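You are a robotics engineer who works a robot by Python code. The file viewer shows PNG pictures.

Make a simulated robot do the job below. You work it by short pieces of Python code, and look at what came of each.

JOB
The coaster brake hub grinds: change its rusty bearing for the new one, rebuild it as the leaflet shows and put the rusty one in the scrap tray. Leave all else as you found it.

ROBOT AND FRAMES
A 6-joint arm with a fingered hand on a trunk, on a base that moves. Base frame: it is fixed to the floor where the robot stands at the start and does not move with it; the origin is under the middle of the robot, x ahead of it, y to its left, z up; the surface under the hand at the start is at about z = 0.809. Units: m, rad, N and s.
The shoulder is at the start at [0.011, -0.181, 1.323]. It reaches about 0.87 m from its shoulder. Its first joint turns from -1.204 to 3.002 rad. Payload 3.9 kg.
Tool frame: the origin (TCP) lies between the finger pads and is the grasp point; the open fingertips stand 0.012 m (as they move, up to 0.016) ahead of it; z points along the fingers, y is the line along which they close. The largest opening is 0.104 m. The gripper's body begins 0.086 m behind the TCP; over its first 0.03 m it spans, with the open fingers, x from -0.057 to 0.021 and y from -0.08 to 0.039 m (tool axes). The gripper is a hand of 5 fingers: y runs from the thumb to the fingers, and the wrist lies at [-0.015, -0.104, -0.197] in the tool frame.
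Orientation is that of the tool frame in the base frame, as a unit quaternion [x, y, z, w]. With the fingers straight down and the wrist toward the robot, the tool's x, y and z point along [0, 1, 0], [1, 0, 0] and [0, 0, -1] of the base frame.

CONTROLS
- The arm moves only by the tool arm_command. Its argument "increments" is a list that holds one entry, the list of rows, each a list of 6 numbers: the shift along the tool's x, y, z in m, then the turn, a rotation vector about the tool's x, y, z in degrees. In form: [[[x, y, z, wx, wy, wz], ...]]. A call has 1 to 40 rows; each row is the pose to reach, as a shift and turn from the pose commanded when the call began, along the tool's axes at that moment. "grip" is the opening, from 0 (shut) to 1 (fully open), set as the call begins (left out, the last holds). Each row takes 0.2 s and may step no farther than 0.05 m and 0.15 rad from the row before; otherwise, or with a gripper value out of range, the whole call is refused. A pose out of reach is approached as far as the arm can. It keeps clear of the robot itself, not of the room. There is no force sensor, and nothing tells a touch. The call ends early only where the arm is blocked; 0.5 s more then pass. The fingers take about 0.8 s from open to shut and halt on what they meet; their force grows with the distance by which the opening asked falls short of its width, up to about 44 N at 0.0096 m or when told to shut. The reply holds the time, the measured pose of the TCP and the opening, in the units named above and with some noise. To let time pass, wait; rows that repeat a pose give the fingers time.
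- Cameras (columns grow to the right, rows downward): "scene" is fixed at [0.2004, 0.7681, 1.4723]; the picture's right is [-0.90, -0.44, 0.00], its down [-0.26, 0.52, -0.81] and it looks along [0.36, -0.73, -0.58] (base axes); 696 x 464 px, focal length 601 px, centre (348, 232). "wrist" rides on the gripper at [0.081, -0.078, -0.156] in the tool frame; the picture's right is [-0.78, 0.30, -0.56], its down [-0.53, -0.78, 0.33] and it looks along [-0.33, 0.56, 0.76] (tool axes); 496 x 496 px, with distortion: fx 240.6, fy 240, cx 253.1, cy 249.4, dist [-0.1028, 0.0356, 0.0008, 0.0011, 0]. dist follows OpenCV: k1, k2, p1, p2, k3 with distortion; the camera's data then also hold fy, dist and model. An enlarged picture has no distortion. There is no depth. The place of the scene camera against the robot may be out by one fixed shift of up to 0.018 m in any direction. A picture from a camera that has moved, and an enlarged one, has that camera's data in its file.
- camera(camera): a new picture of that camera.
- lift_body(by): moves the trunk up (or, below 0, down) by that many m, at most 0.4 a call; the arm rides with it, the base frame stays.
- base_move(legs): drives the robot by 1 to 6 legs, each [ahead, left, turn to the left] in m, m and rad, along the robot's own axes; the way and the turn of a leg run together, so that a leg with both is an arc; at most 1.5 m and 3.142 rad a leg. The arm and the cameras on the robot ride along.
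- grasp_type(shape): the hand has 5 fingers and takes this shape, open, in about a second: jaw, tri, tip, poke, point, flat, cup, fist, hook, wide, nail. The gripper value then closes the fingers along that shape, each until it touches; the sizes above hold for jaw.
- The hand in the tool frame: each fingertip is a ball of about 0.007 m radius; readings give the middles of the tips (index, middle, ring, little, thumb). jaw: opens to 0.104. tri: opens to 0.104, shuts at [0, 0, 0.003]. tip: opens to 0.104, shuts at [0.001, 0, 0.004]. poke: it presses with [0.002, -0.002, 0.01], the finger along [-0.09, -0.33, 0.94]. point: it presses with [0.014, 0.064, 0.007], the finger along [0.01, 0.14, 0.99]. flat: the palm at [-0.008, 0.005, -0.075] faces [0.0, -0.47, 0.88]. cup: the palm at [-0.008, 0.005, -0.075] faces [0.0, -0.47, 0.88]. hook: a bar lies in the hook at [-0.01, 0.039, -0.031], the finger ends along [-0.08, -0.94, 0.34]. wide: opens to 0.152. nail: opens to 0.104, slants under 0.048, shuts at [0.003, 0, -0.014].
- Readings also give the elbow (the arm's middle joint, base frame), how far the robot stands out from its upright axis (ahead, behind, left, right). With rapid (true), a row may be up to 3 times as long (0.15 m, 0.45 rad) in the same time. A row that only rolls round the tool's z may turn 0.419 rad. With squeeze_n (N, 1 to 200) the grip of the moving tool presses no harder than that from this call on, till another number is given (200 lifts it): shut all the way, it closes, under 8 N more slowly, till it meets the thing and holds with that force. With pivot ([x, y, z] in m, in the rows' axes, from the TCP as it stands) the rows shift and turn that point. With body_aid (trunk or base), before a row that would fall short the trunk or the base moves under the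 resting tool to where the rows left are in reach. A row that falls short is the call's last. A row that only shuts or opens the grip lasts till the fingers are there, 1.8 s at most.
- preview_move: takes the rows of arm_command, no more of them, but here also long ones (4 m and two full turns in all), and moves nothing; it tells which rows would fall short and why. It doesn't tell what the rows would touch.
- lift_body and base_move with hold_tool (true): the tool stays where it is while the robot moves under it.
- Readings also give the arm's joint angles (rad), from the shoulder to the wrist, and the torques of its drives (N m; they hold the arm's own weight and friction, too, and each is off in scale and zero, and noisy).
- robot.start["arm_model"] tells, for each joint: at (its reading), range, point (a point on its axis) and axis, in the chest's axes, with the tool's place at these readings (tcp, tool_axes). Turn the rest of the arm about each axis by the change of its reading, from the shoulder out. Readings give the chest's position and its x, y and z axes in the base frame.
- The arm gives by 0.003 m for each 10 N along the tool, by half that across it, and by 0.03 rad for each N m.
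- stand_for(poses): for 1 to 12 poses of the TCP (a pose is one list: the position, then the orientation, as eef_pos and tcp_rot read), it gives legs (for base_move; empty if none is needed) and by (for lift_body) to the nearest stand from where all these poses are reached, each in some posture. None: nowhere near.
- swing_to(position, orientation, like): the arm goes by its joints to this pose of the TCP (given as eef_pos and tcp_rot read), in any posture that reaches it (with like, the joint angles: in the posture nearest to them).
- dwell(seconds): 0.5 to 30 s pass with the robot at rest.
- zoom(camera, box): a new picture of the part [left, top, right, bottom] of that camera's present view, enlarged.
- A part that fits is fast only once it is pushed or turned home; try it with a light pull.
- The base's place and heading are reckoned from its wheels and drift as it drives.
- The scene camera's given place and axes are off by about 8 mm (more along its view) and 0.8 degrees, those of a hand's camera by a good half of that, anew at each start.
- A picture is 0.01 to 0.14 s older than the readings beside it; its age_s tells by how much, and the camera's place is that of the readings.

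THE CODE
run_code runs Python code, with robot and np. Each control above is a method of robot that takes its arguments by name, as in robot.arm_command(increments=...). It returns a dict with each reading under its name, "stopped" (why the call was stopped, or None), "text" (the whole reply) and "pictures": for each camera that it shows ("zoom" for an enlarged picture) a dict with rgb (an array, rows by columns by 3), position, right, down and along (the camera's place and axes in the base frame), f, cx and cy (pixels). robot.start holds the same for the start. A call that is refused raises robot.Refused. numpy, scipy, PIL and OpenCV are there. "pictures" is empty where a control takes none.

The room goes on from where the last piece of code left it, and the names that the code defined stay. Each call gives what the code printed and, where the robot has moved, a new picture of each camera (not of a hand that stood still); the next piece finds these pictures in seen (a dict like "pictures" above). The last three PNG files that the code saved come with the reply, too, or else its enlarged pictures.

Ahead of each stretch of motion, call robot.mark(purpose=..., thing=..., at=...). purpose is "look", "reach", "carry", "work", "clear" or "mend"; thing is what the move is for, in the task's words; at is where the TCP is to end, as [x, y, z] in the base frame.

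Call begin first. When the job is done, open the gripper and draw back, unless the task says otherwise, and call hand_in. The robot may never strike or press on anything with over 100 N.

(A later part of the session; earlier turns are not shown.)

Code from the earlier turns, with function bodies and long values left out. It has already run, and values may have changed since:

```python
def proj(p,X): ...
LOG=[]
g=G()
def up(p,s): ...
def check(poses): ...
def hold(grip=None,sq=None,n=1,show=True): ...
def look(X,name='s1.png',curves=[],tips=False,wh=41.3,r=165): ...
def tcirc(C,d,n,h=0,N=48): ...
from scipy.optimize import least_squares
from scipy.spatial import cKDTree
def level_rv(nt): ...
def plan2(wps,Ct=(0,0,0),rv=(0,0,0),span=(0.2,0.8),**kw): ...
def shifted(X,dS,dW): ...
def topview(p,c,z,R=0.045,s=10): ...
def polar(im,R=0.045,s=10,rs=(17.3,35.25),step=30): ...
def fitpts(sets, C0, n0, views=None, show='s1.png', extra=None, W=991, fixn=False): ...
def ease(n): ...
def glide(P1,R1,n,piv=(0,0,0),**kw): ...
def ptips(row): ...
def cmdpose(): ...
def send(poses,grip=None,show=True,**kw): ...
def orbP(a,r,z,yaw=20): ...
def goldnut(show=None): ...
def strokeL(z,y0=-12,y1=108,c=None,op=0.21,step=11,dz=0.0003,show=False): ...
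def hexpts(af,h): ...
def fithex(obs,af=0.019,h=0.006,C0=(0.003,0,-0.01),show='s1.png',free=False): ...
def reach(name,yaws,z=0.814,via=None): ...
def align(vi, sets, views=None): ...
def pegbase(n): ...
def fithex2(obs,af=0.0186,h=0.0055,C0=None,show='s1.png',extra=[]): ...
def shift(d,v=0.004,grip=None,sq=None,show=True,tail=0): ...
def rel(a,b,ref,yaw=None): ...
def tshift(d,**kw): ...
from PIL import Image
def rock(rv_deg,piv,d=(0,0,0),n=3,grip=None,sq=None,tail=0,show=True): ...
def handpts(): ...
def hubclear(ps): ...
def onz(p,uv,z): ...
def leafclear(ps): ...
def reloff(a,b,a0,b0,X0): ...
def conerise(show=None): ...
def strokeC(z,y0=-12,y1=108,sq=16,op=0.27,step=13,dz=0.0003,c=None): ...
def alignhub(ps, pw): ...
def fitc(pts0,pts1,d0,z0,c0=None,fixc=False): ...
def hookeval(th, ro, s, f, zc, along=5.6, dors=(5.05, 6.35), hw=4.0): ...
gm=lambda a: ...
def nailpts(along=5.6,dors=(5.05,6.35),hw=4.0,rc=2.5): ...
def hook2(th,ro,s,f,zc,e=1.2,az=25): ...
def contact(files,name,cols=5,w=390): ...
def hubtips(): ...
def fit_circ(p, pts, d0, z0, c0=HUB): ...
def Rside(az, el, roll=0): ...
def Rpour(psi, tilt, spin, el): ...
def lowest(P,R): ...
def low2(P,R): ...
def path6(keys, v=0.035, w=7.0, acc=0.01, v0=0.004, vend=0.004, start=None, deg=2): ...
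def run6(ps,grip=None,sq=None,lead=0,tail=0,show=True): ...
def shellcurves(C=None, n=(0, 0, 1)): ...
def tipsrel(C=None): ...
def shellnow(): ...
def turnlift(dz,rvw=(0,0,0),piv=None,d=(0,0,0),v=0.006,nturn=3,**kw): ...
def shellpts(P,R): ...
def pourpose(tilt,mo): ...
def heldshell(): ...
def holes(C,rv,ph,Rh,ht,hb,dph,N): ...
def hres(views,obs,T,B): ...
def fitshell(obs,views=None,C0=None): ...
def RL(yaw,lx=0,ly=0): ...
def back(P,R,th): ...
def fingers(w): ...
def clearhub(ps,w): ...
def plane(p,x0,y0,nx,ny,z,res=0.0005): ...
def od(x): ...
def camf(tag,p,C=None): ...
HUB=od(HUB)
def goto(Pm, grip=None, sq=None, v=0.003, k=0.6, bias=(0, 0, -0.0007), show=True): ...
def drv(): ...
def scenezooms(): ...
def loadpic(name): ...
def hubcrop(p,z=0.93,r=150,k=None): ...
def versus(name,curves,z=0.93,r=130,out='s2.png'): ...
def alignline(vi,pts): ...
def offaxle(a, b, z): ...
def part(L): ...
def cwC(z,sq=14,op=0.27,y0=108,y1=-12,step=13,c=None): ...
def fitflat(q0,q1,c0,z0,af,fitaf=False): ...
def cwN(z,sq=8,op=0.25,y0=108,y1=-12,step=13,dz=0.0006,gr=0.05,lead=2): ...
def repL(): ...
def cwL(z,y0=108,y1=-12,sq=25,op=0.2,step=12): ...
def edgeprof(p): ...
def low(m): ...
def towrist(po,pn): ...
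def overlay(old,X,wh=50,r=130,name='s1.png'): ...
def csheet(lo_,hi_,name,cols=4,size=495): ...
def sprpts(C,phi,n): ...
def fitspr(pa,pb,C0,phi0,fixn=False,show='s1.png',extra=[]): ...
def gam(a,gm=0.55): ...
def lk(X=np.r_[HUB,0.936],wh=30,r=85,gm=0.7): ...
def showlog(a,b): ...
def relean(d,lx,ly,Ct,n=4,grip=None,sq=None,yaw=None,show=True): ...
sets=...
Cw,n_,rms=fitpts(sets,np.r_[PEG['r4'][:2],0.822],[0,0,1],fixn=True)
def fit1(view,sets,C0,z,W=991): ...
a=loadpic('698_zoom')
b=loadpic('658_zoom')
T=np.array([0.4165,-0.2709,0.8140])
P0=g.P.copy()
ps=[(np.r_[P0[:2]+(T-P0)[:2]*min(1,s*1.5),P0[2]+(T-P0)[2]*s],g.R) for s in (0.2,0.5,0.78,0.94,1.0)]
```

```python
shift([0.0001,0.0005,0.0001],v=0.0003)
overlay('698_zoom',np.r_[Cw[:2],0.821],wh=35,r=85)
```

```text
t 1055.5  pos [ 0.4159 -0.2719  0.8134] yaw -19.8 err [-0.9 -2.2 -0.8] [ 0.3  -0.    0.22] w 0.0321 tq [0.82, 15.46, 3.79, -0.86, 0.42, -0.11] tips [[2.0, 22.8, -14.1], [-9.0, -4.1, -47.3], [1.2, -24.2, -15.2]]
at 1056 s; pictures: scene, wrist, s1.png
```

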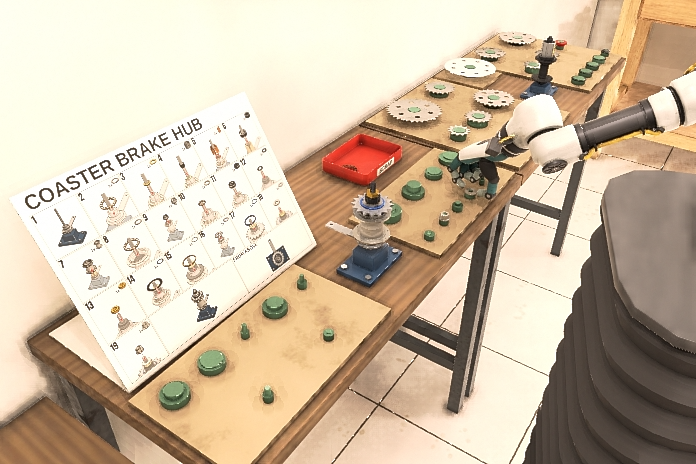

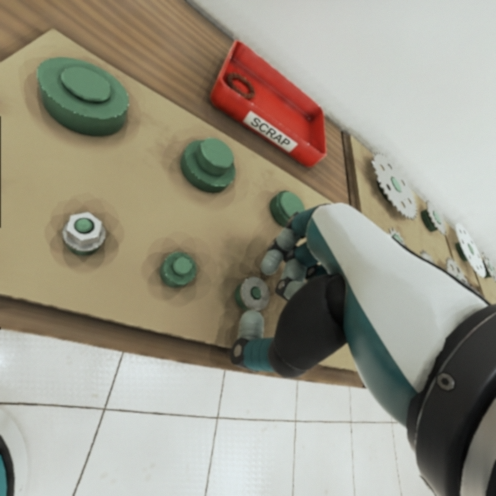

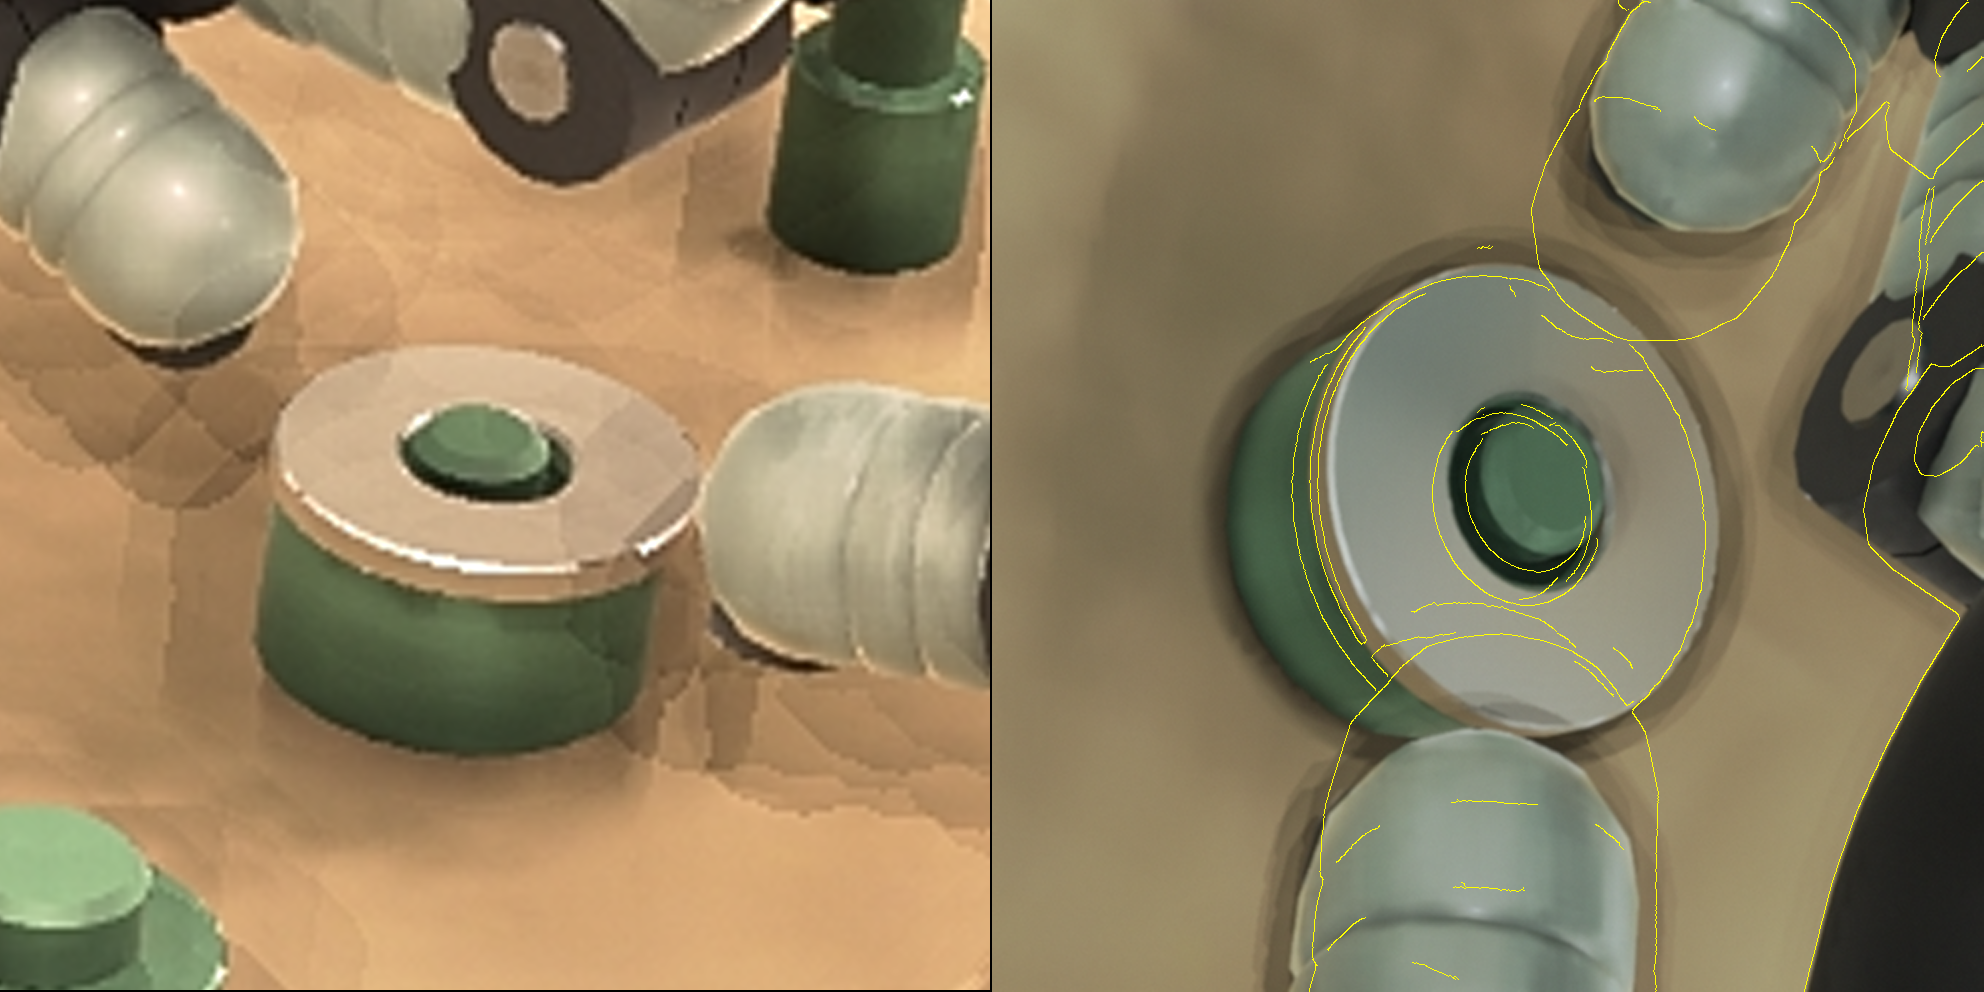

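```python
hold(0,5)
look(np.r_[Cw[:2],0.821],'s2.png',wh=35,r=85)
if 0.0165<g.r['gripper_width']<0.0215:
    robot.mark(purpose='carry',thing='steel washer 18',at=[round(float(x),4) for x in np.r_[HUB,0.946]])
    P0=g.P.copy()
    send([(P0+np.array([0,0,d])*1e-3,g.R) for d in (1,2.8,5.5,8.5,11,12)])
    look(np.r_[Cw[:2],0.833],'s1.png',wh=35,r=85)
```

```text
t 1057.1  pos [ 0.416  -0.272   0.8139] yaw -19.8 err [-0.8 -2.3 -0.3] [ 0.3  -0.03  0.22] w 0.0183 tq [0.36, 15.95, 4.05, -0.72, 0.4, -0.07] tips [[2.6, 15.9, -12.8], [-8.8, -4.3, -53.3], [1.9, -18.2, -14.5]]
t 1058.7  pos [ 0.4155 -0.2708  0.8272] yaw -19.9 err [-1.3 -1.1  1. ] [0.21 0.02 0.12] w 0.018 tq [0.97, 15.84, 3.77, -0.79, 0.22, -0.08] tips [[2.6, 15.9, -12.8], [-9.0, -3.0, -57.0], [1.9, -18.2, -14.5]]
at 1059 s; pictures: scene, wrist, s2.png, s1.png
```

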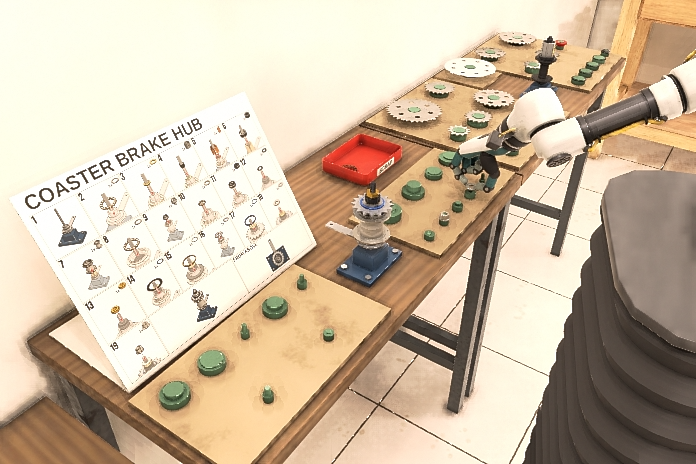

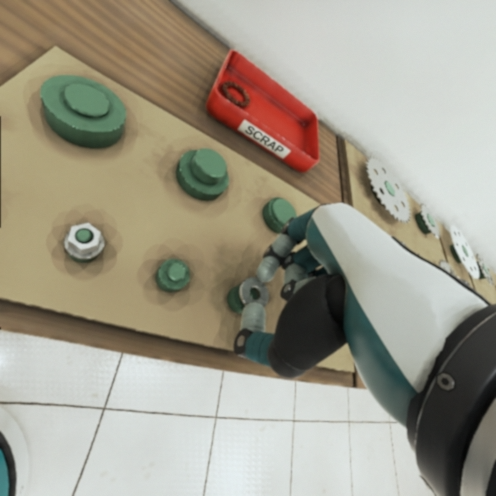

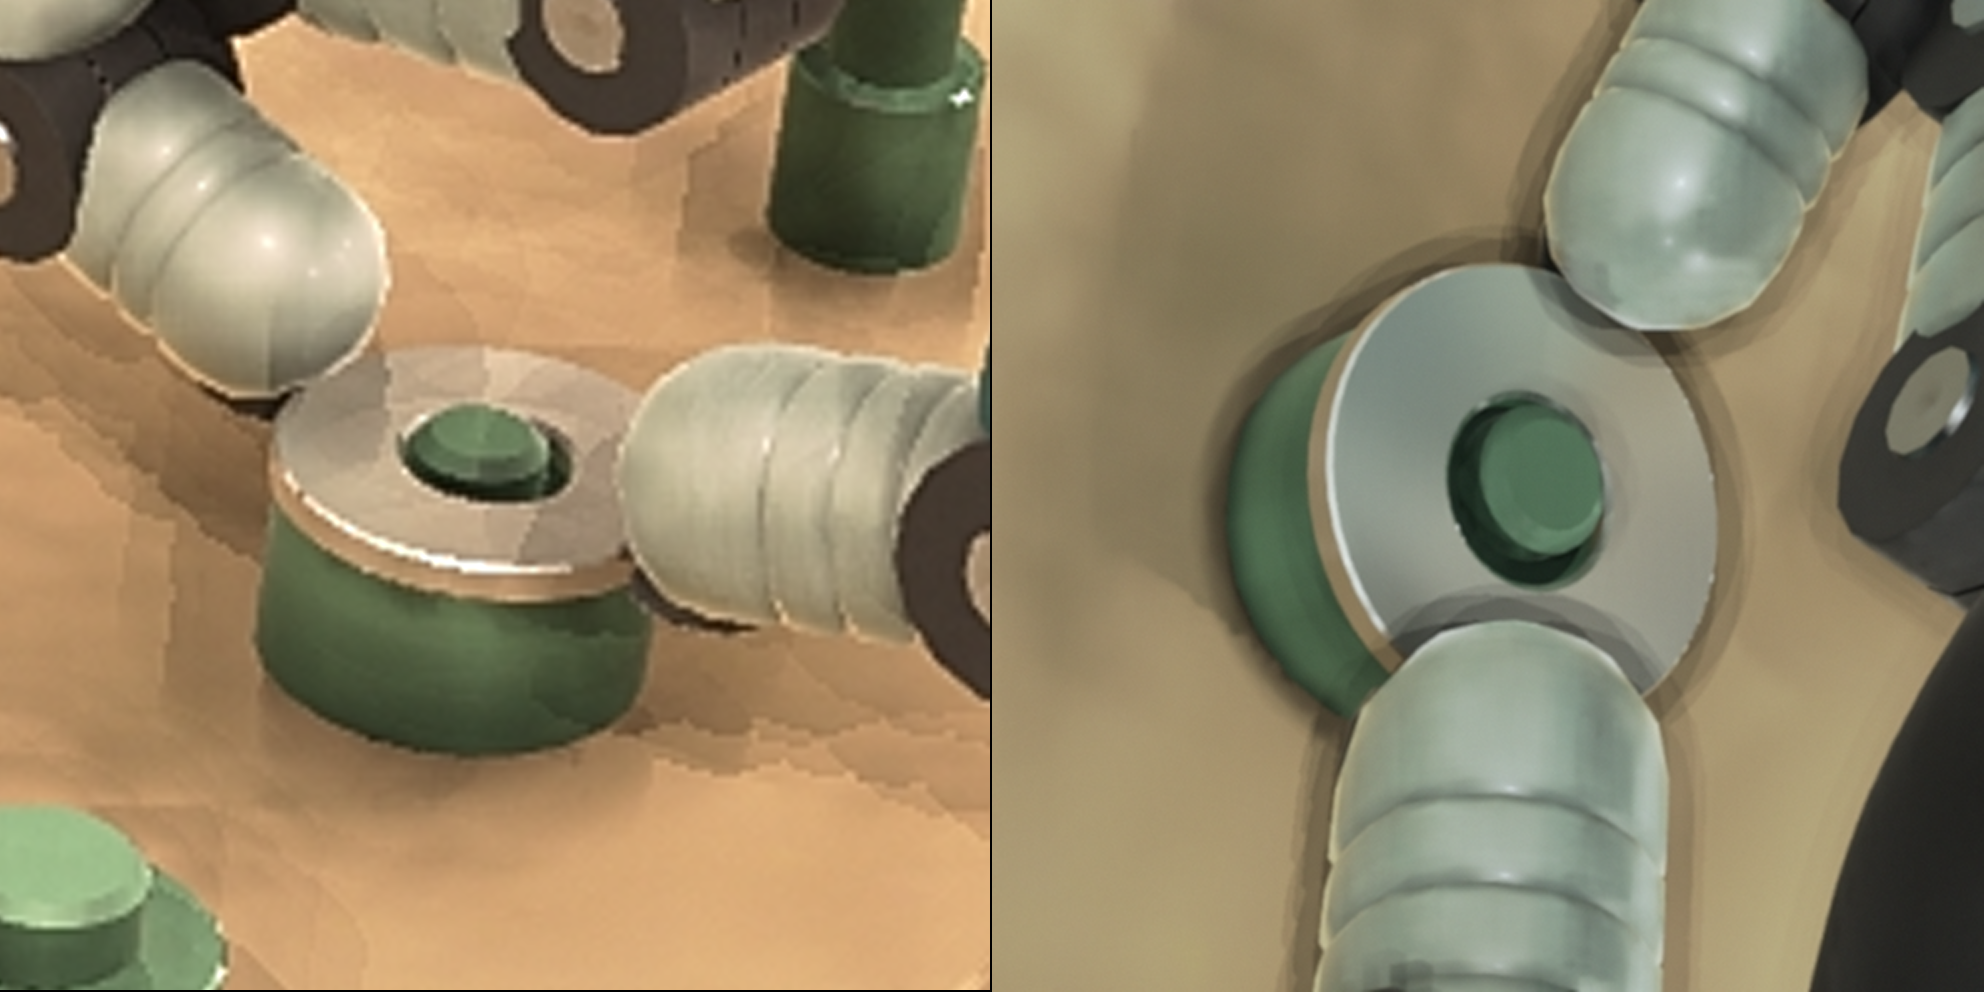

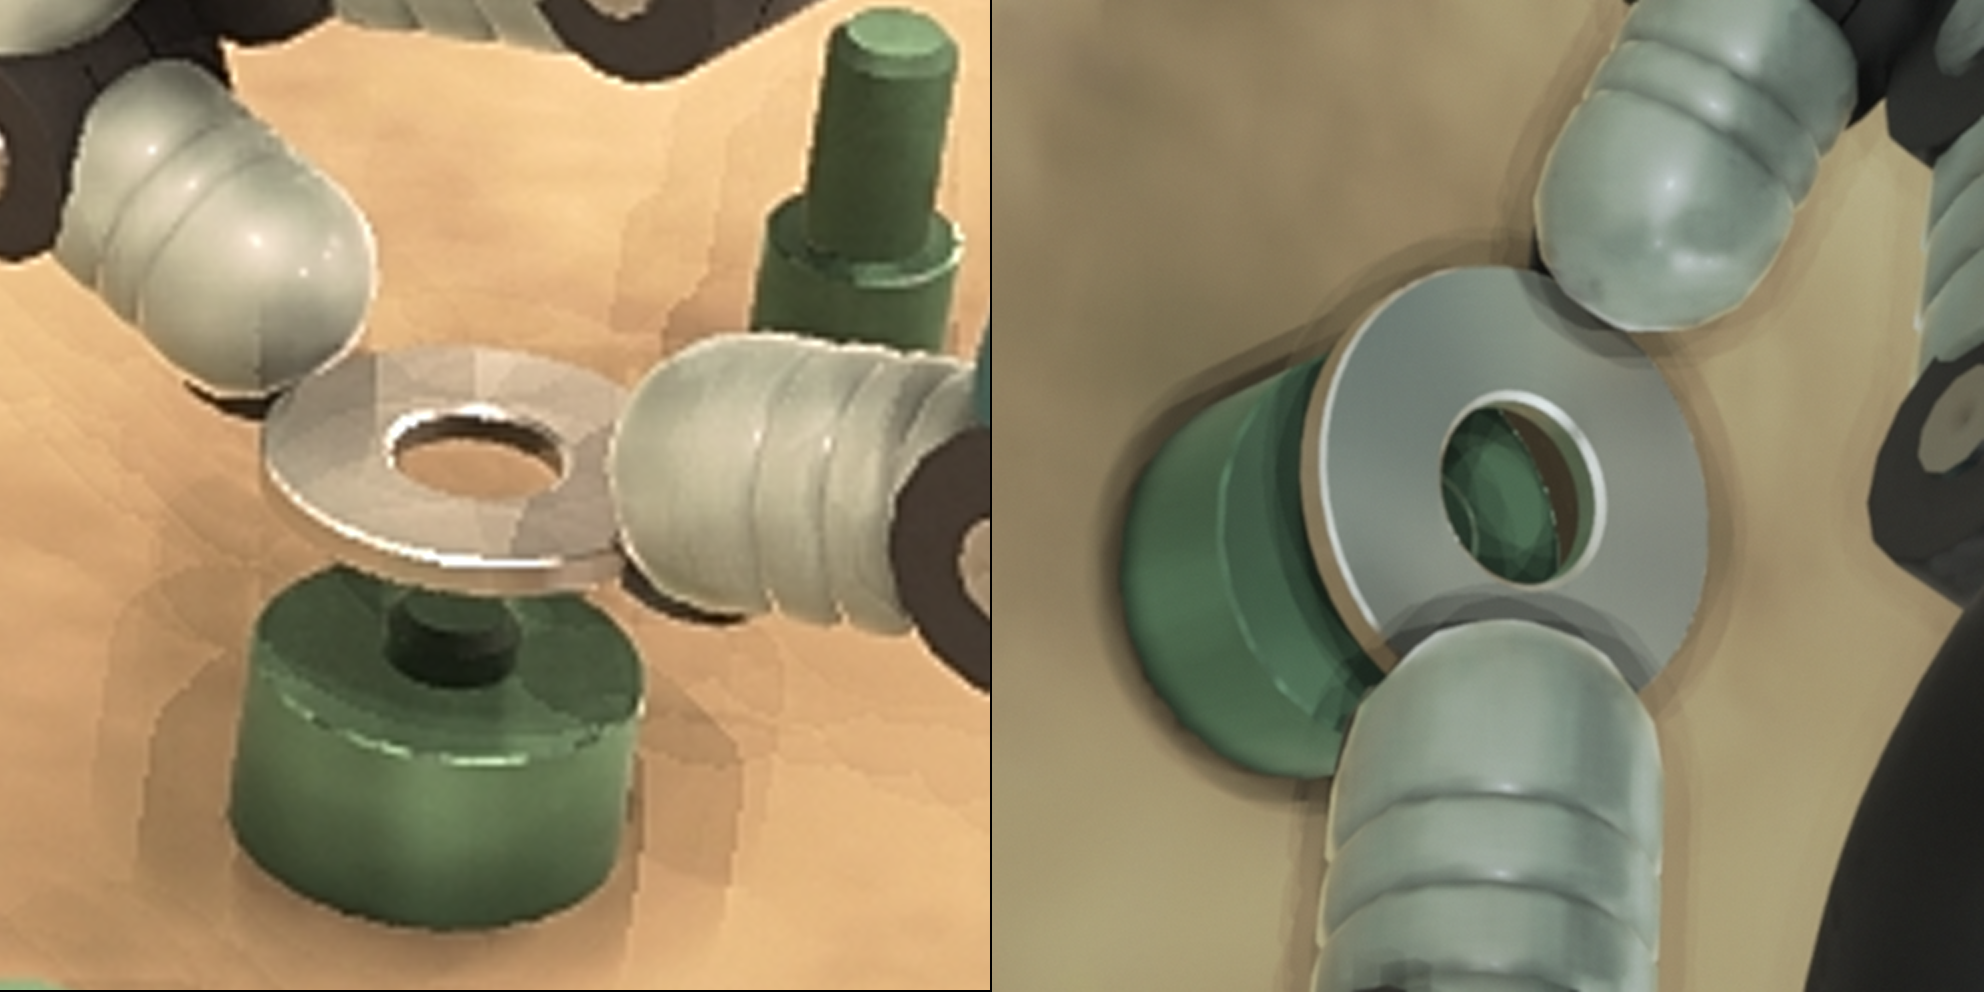

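```python
Ct=np.array([0.0024,-0.0011,-0.0088])
tg=np.r_[HUB+[0.0028,0.0010],0.9745]
wps=[(0.425,-0.25,0.875,-18,0.025),(0.49,-0.07,0.99,20,0.035),(tg[0],tg[1],0.992,55,0.025),(tg[0],tg[1],tg[2],55,0.007)]
ps=plan2(wps,Ct,(0,0,0),v=0.035,acc=0.006,blend=0.022,vend=0.002,v0=0.004)
print(len(ps),check(ps))
Cc=np.array([p[0]+p[1]@Ct for p in ps]);print(np.c_[np.linalg.norm(Cc[:,:2]-HUB,axis=1),Cc[:,2]].round(3).tolist()[-14:])
run6(ps)
look(np.r_[HUB,0.971],'s1.png',wh=35,r=85)
```

```text
21 None
[[0.155, 0.949], [0.126, 0.967], [0.101, 0.982], [0.081, 0.99], [0.068, 0.99], [0.055, 0.991], [0.042, 0.991], [0.029, 0.991], [0.017, 0.992], [0.008, 0.992], [0.003, 0.991], [0.003, 0.986], [0.003, 0.979], [0.003, 0.974]]
t 1063.2  pos [0.5163 0.0161 0.9658] yaw 54.9 err [-0.7  0.8  0.1] [ 0.16  0.19 -0.08] w 0.0179 tq [7.59, 7.7, 6.99, -0.33, 0.91, -0.09] tips [[2.6, 15.9, -12.8], [-9.0, -3.0, -57.0], [1.9, -18.2, -14.5]]
at 1063 s; pictures: scene, wrist, s1.png
```

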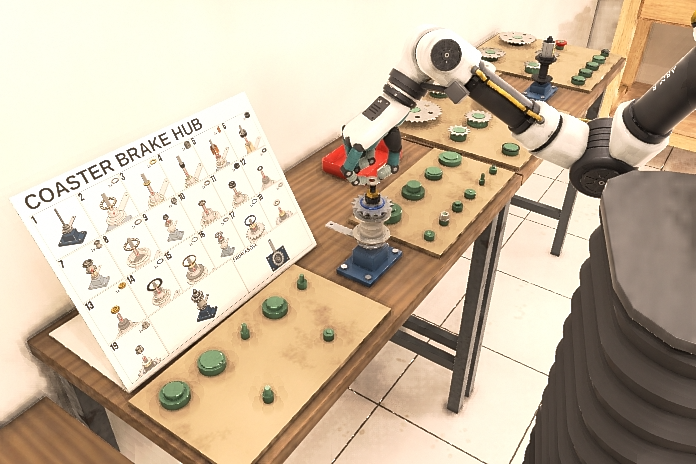

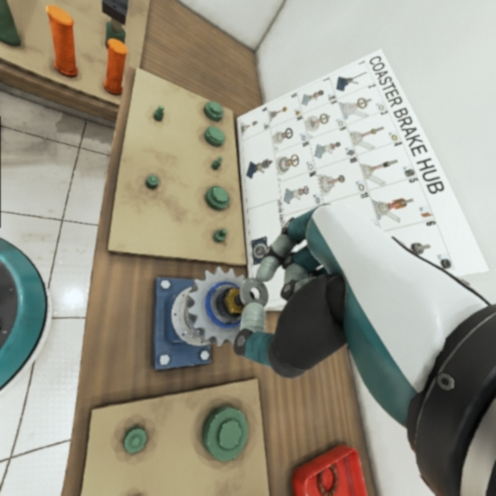

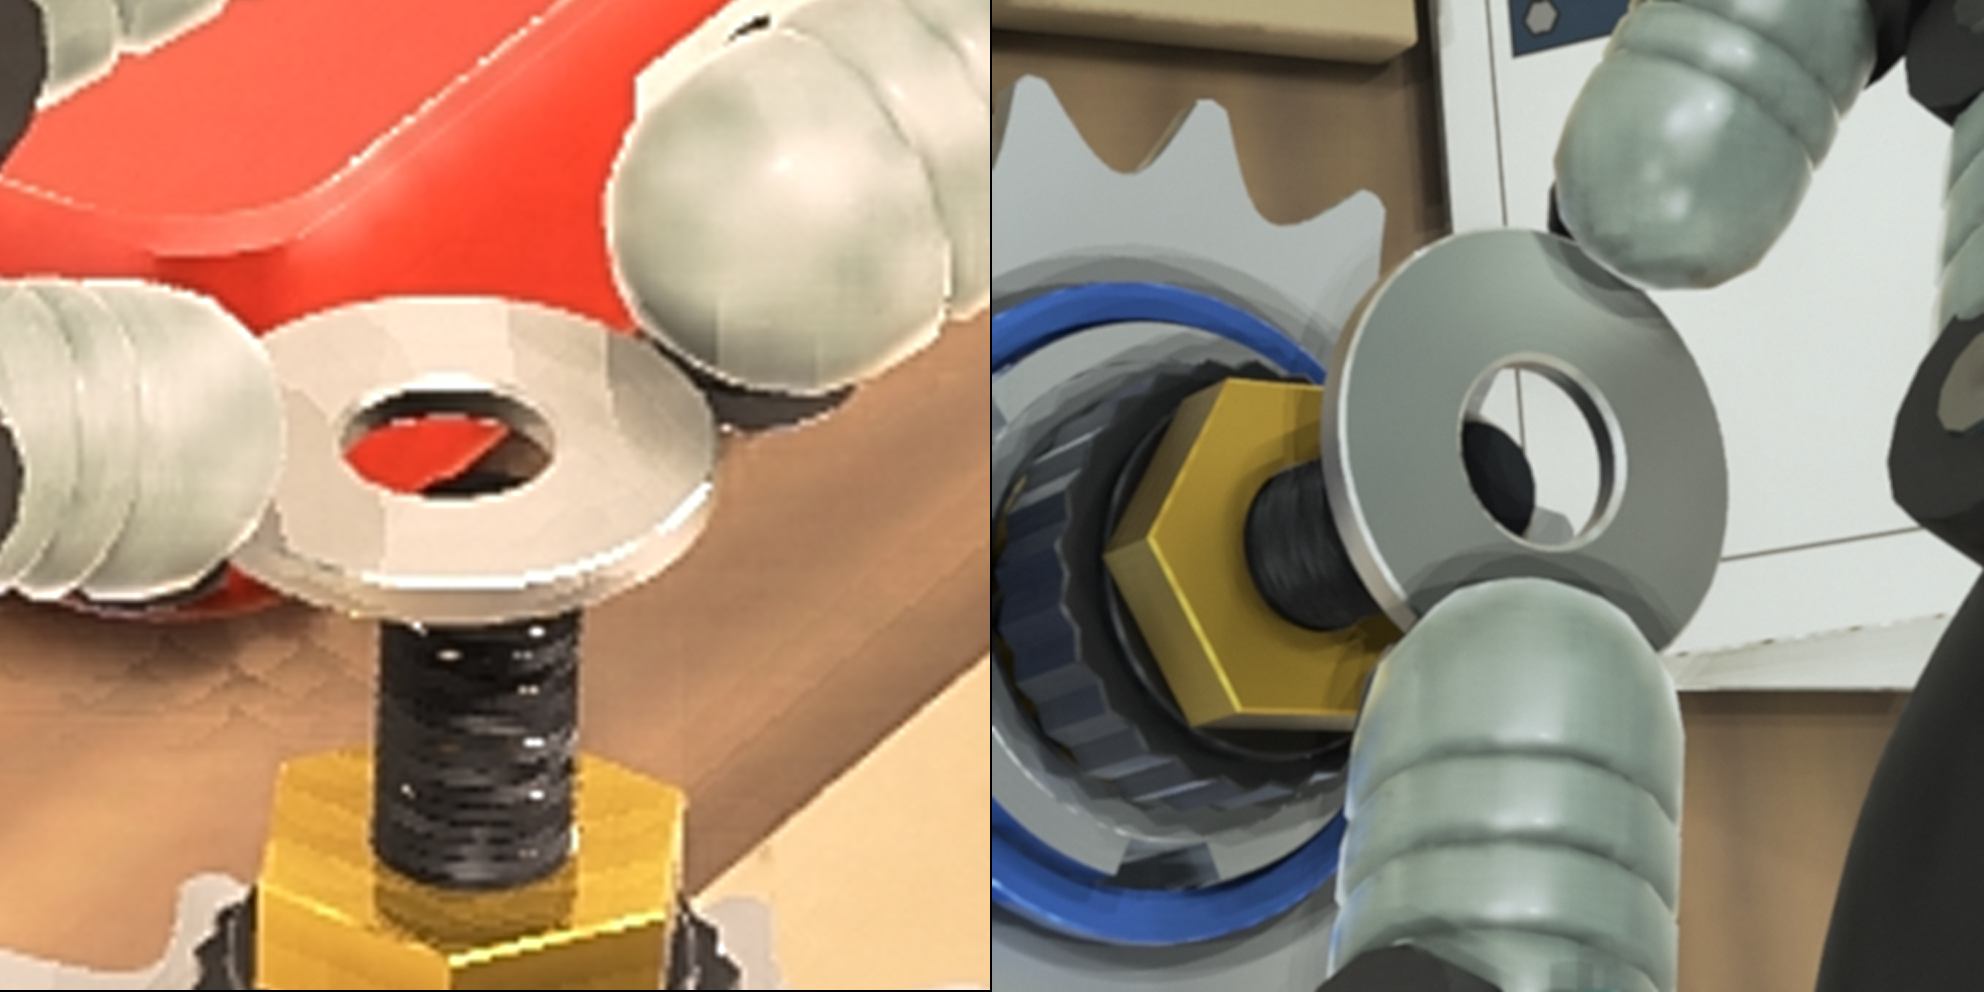

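```python
shift([-0.0014,-0.0004,-0.0018],v=0.0008)
look(np.r_[HUB,0.971],'s1.png',wh=35,r=85)
```

```text
t 1064.6  pos [0.5138 0.0141 0.9638] yaw 54.9 err [-1.8 -0.8 -0.1] [ 0.21  0.06 -0.13] w 0.0179 tq [7.02, 9.18, 6.58, -0.25, 0.57, -0.04] tips [[2.6, 15.9, -12.8], [-9.0, -3.0, -57.0], [1.9, -18.2, -14.5]]
at 1065 s; pictures: scene, wrist, s1.png
```

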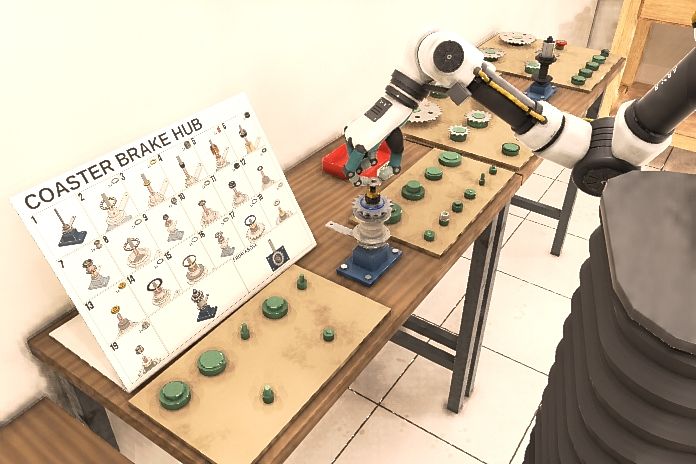

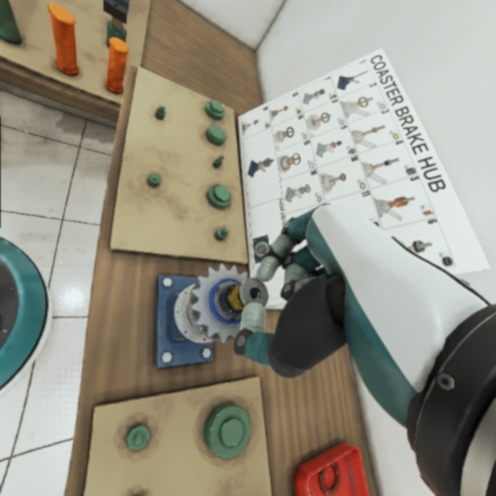

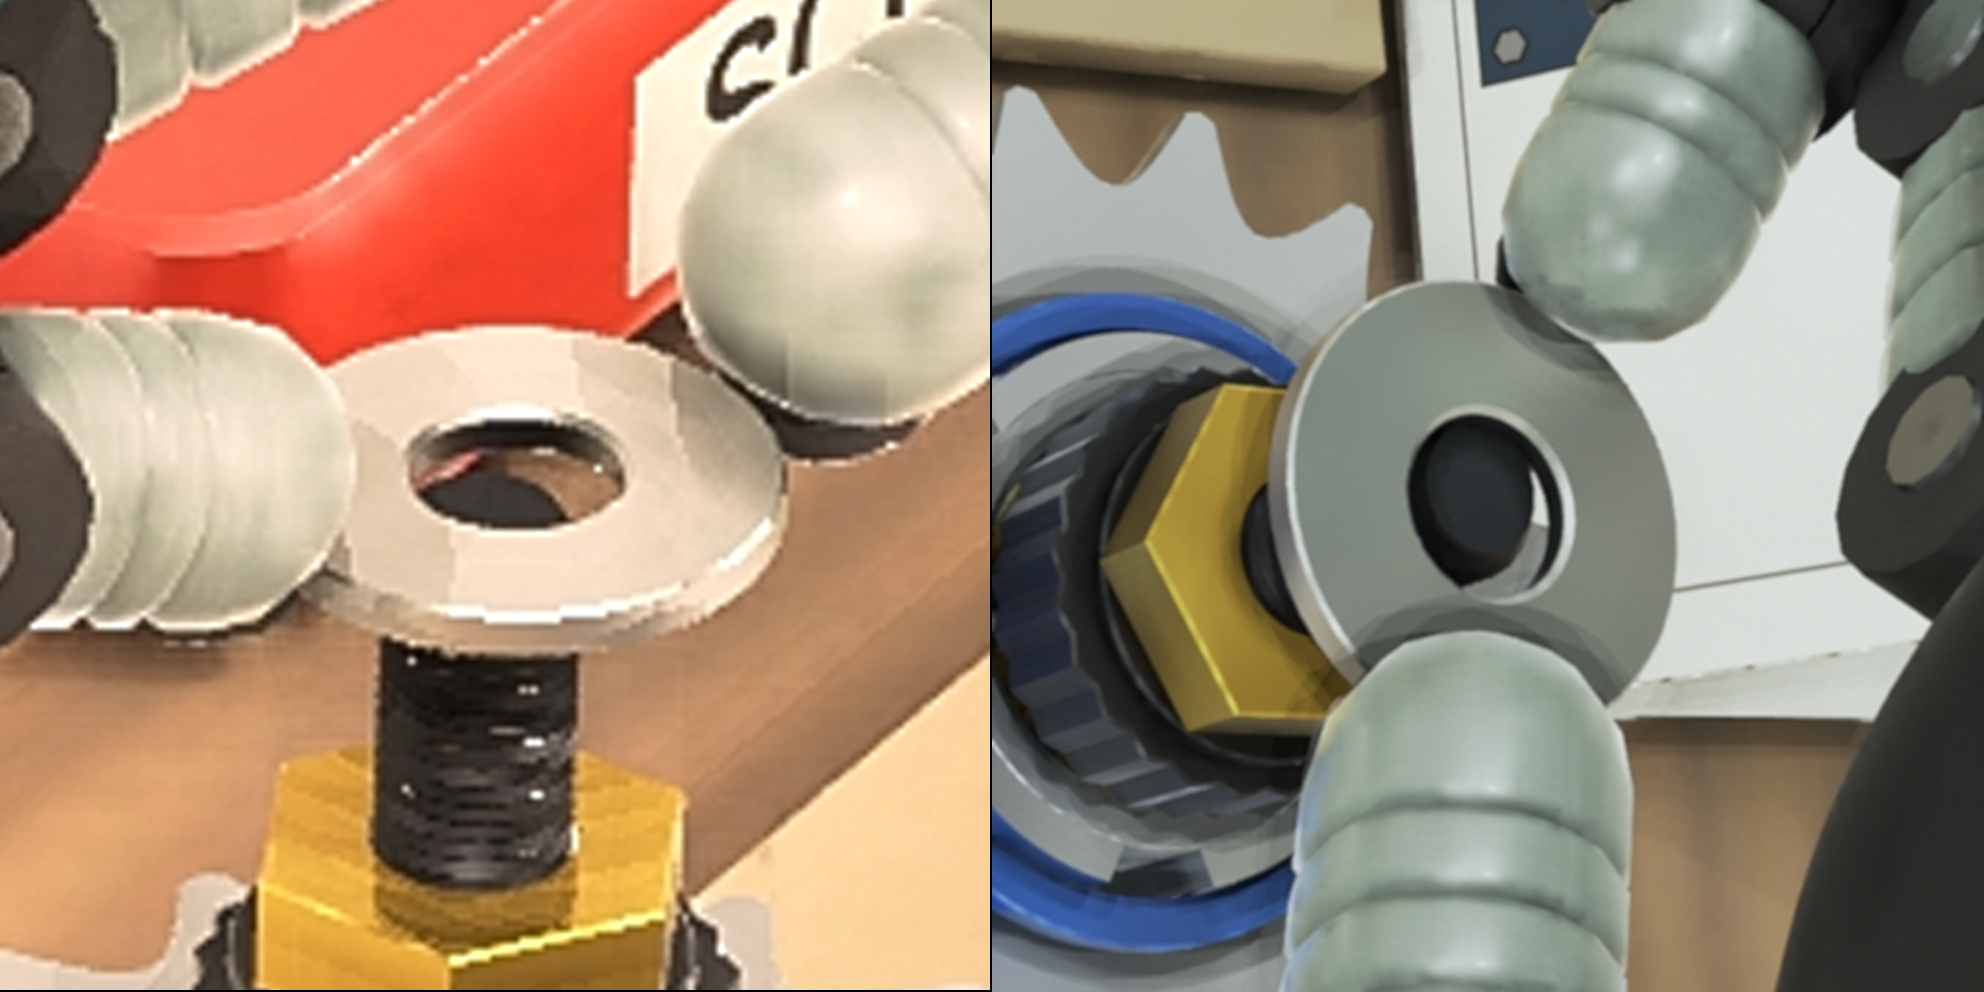

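```python
shift([0.0004,0.0008,-0.0008],v=0.0004)
look(np.r_[HUB,0.971],'s1.png',wh=35,r=85)
```

```text
t 1065.2  pos [0.5129 0.0158 0.9629] yaw 54.9 err [-3.1  0.1 -0.2] [ 0.14  0.23 -0.07] w 0.0179 tq [7.42, 7.68, 5.8, -0.32, 0.68, -0.12] tips [[2.6, 15.9, -12.8], [-9.0, -3.0, -57.0], [1.9, -18.2, -14.5]]
at 1065 s; pictures: scene, wrist, s1.png
```

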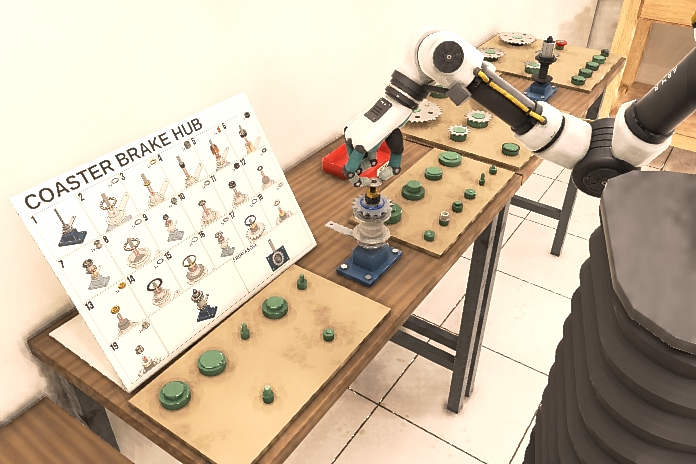

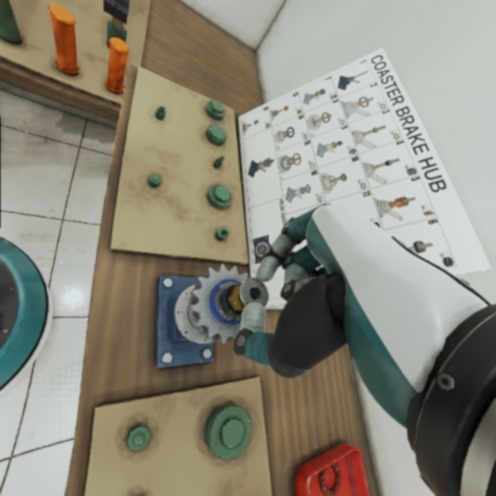

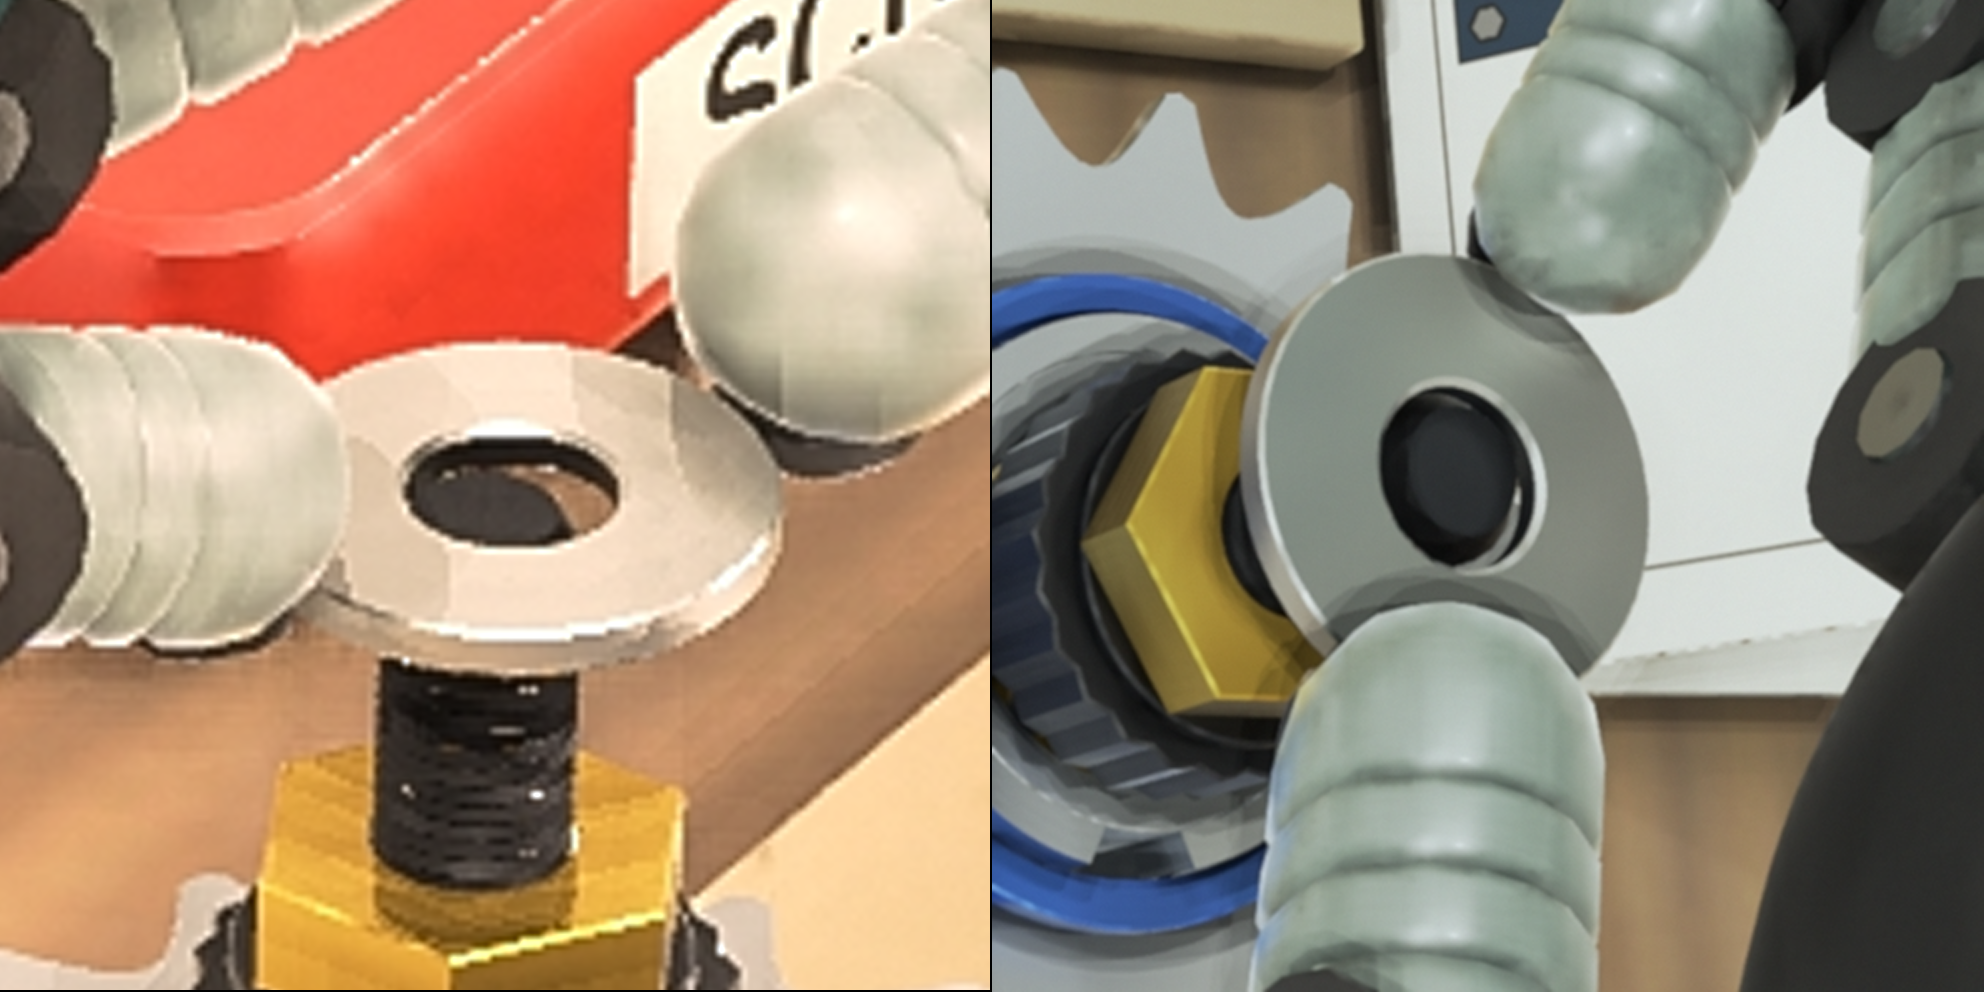

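```python
P0=g.P.copy()
send([(P0+np.array(d)*1e-3,g.R) for d in [(0.4,0.1,-0.3),(0.6,0.1,-1.0),(0.6,0.1,-2.0),(0.5,0,-3.2),(0.4,0,-4.4),(0.4,0,-5)]])
look(np.r_[HUB,0.966],'s1.png',wh=35,r=85)
```

```text
t 1066.9  pos [0.5137 0.015  0.9577] yaw 55.0 err [-2.7 -0.7 -0.4] [ 0.14  0.14 -0.04] w 0.0178 tq [7.61, 8.09, 5.75, -0.2, 0.47, -0.09] tips [[2.6, 15.9, -12.8], [-9.1, -2.8, -55.9], [3.5, -18.2, -14.7]]
at 1067 s; pictures: scene, wrist, s1.png
```

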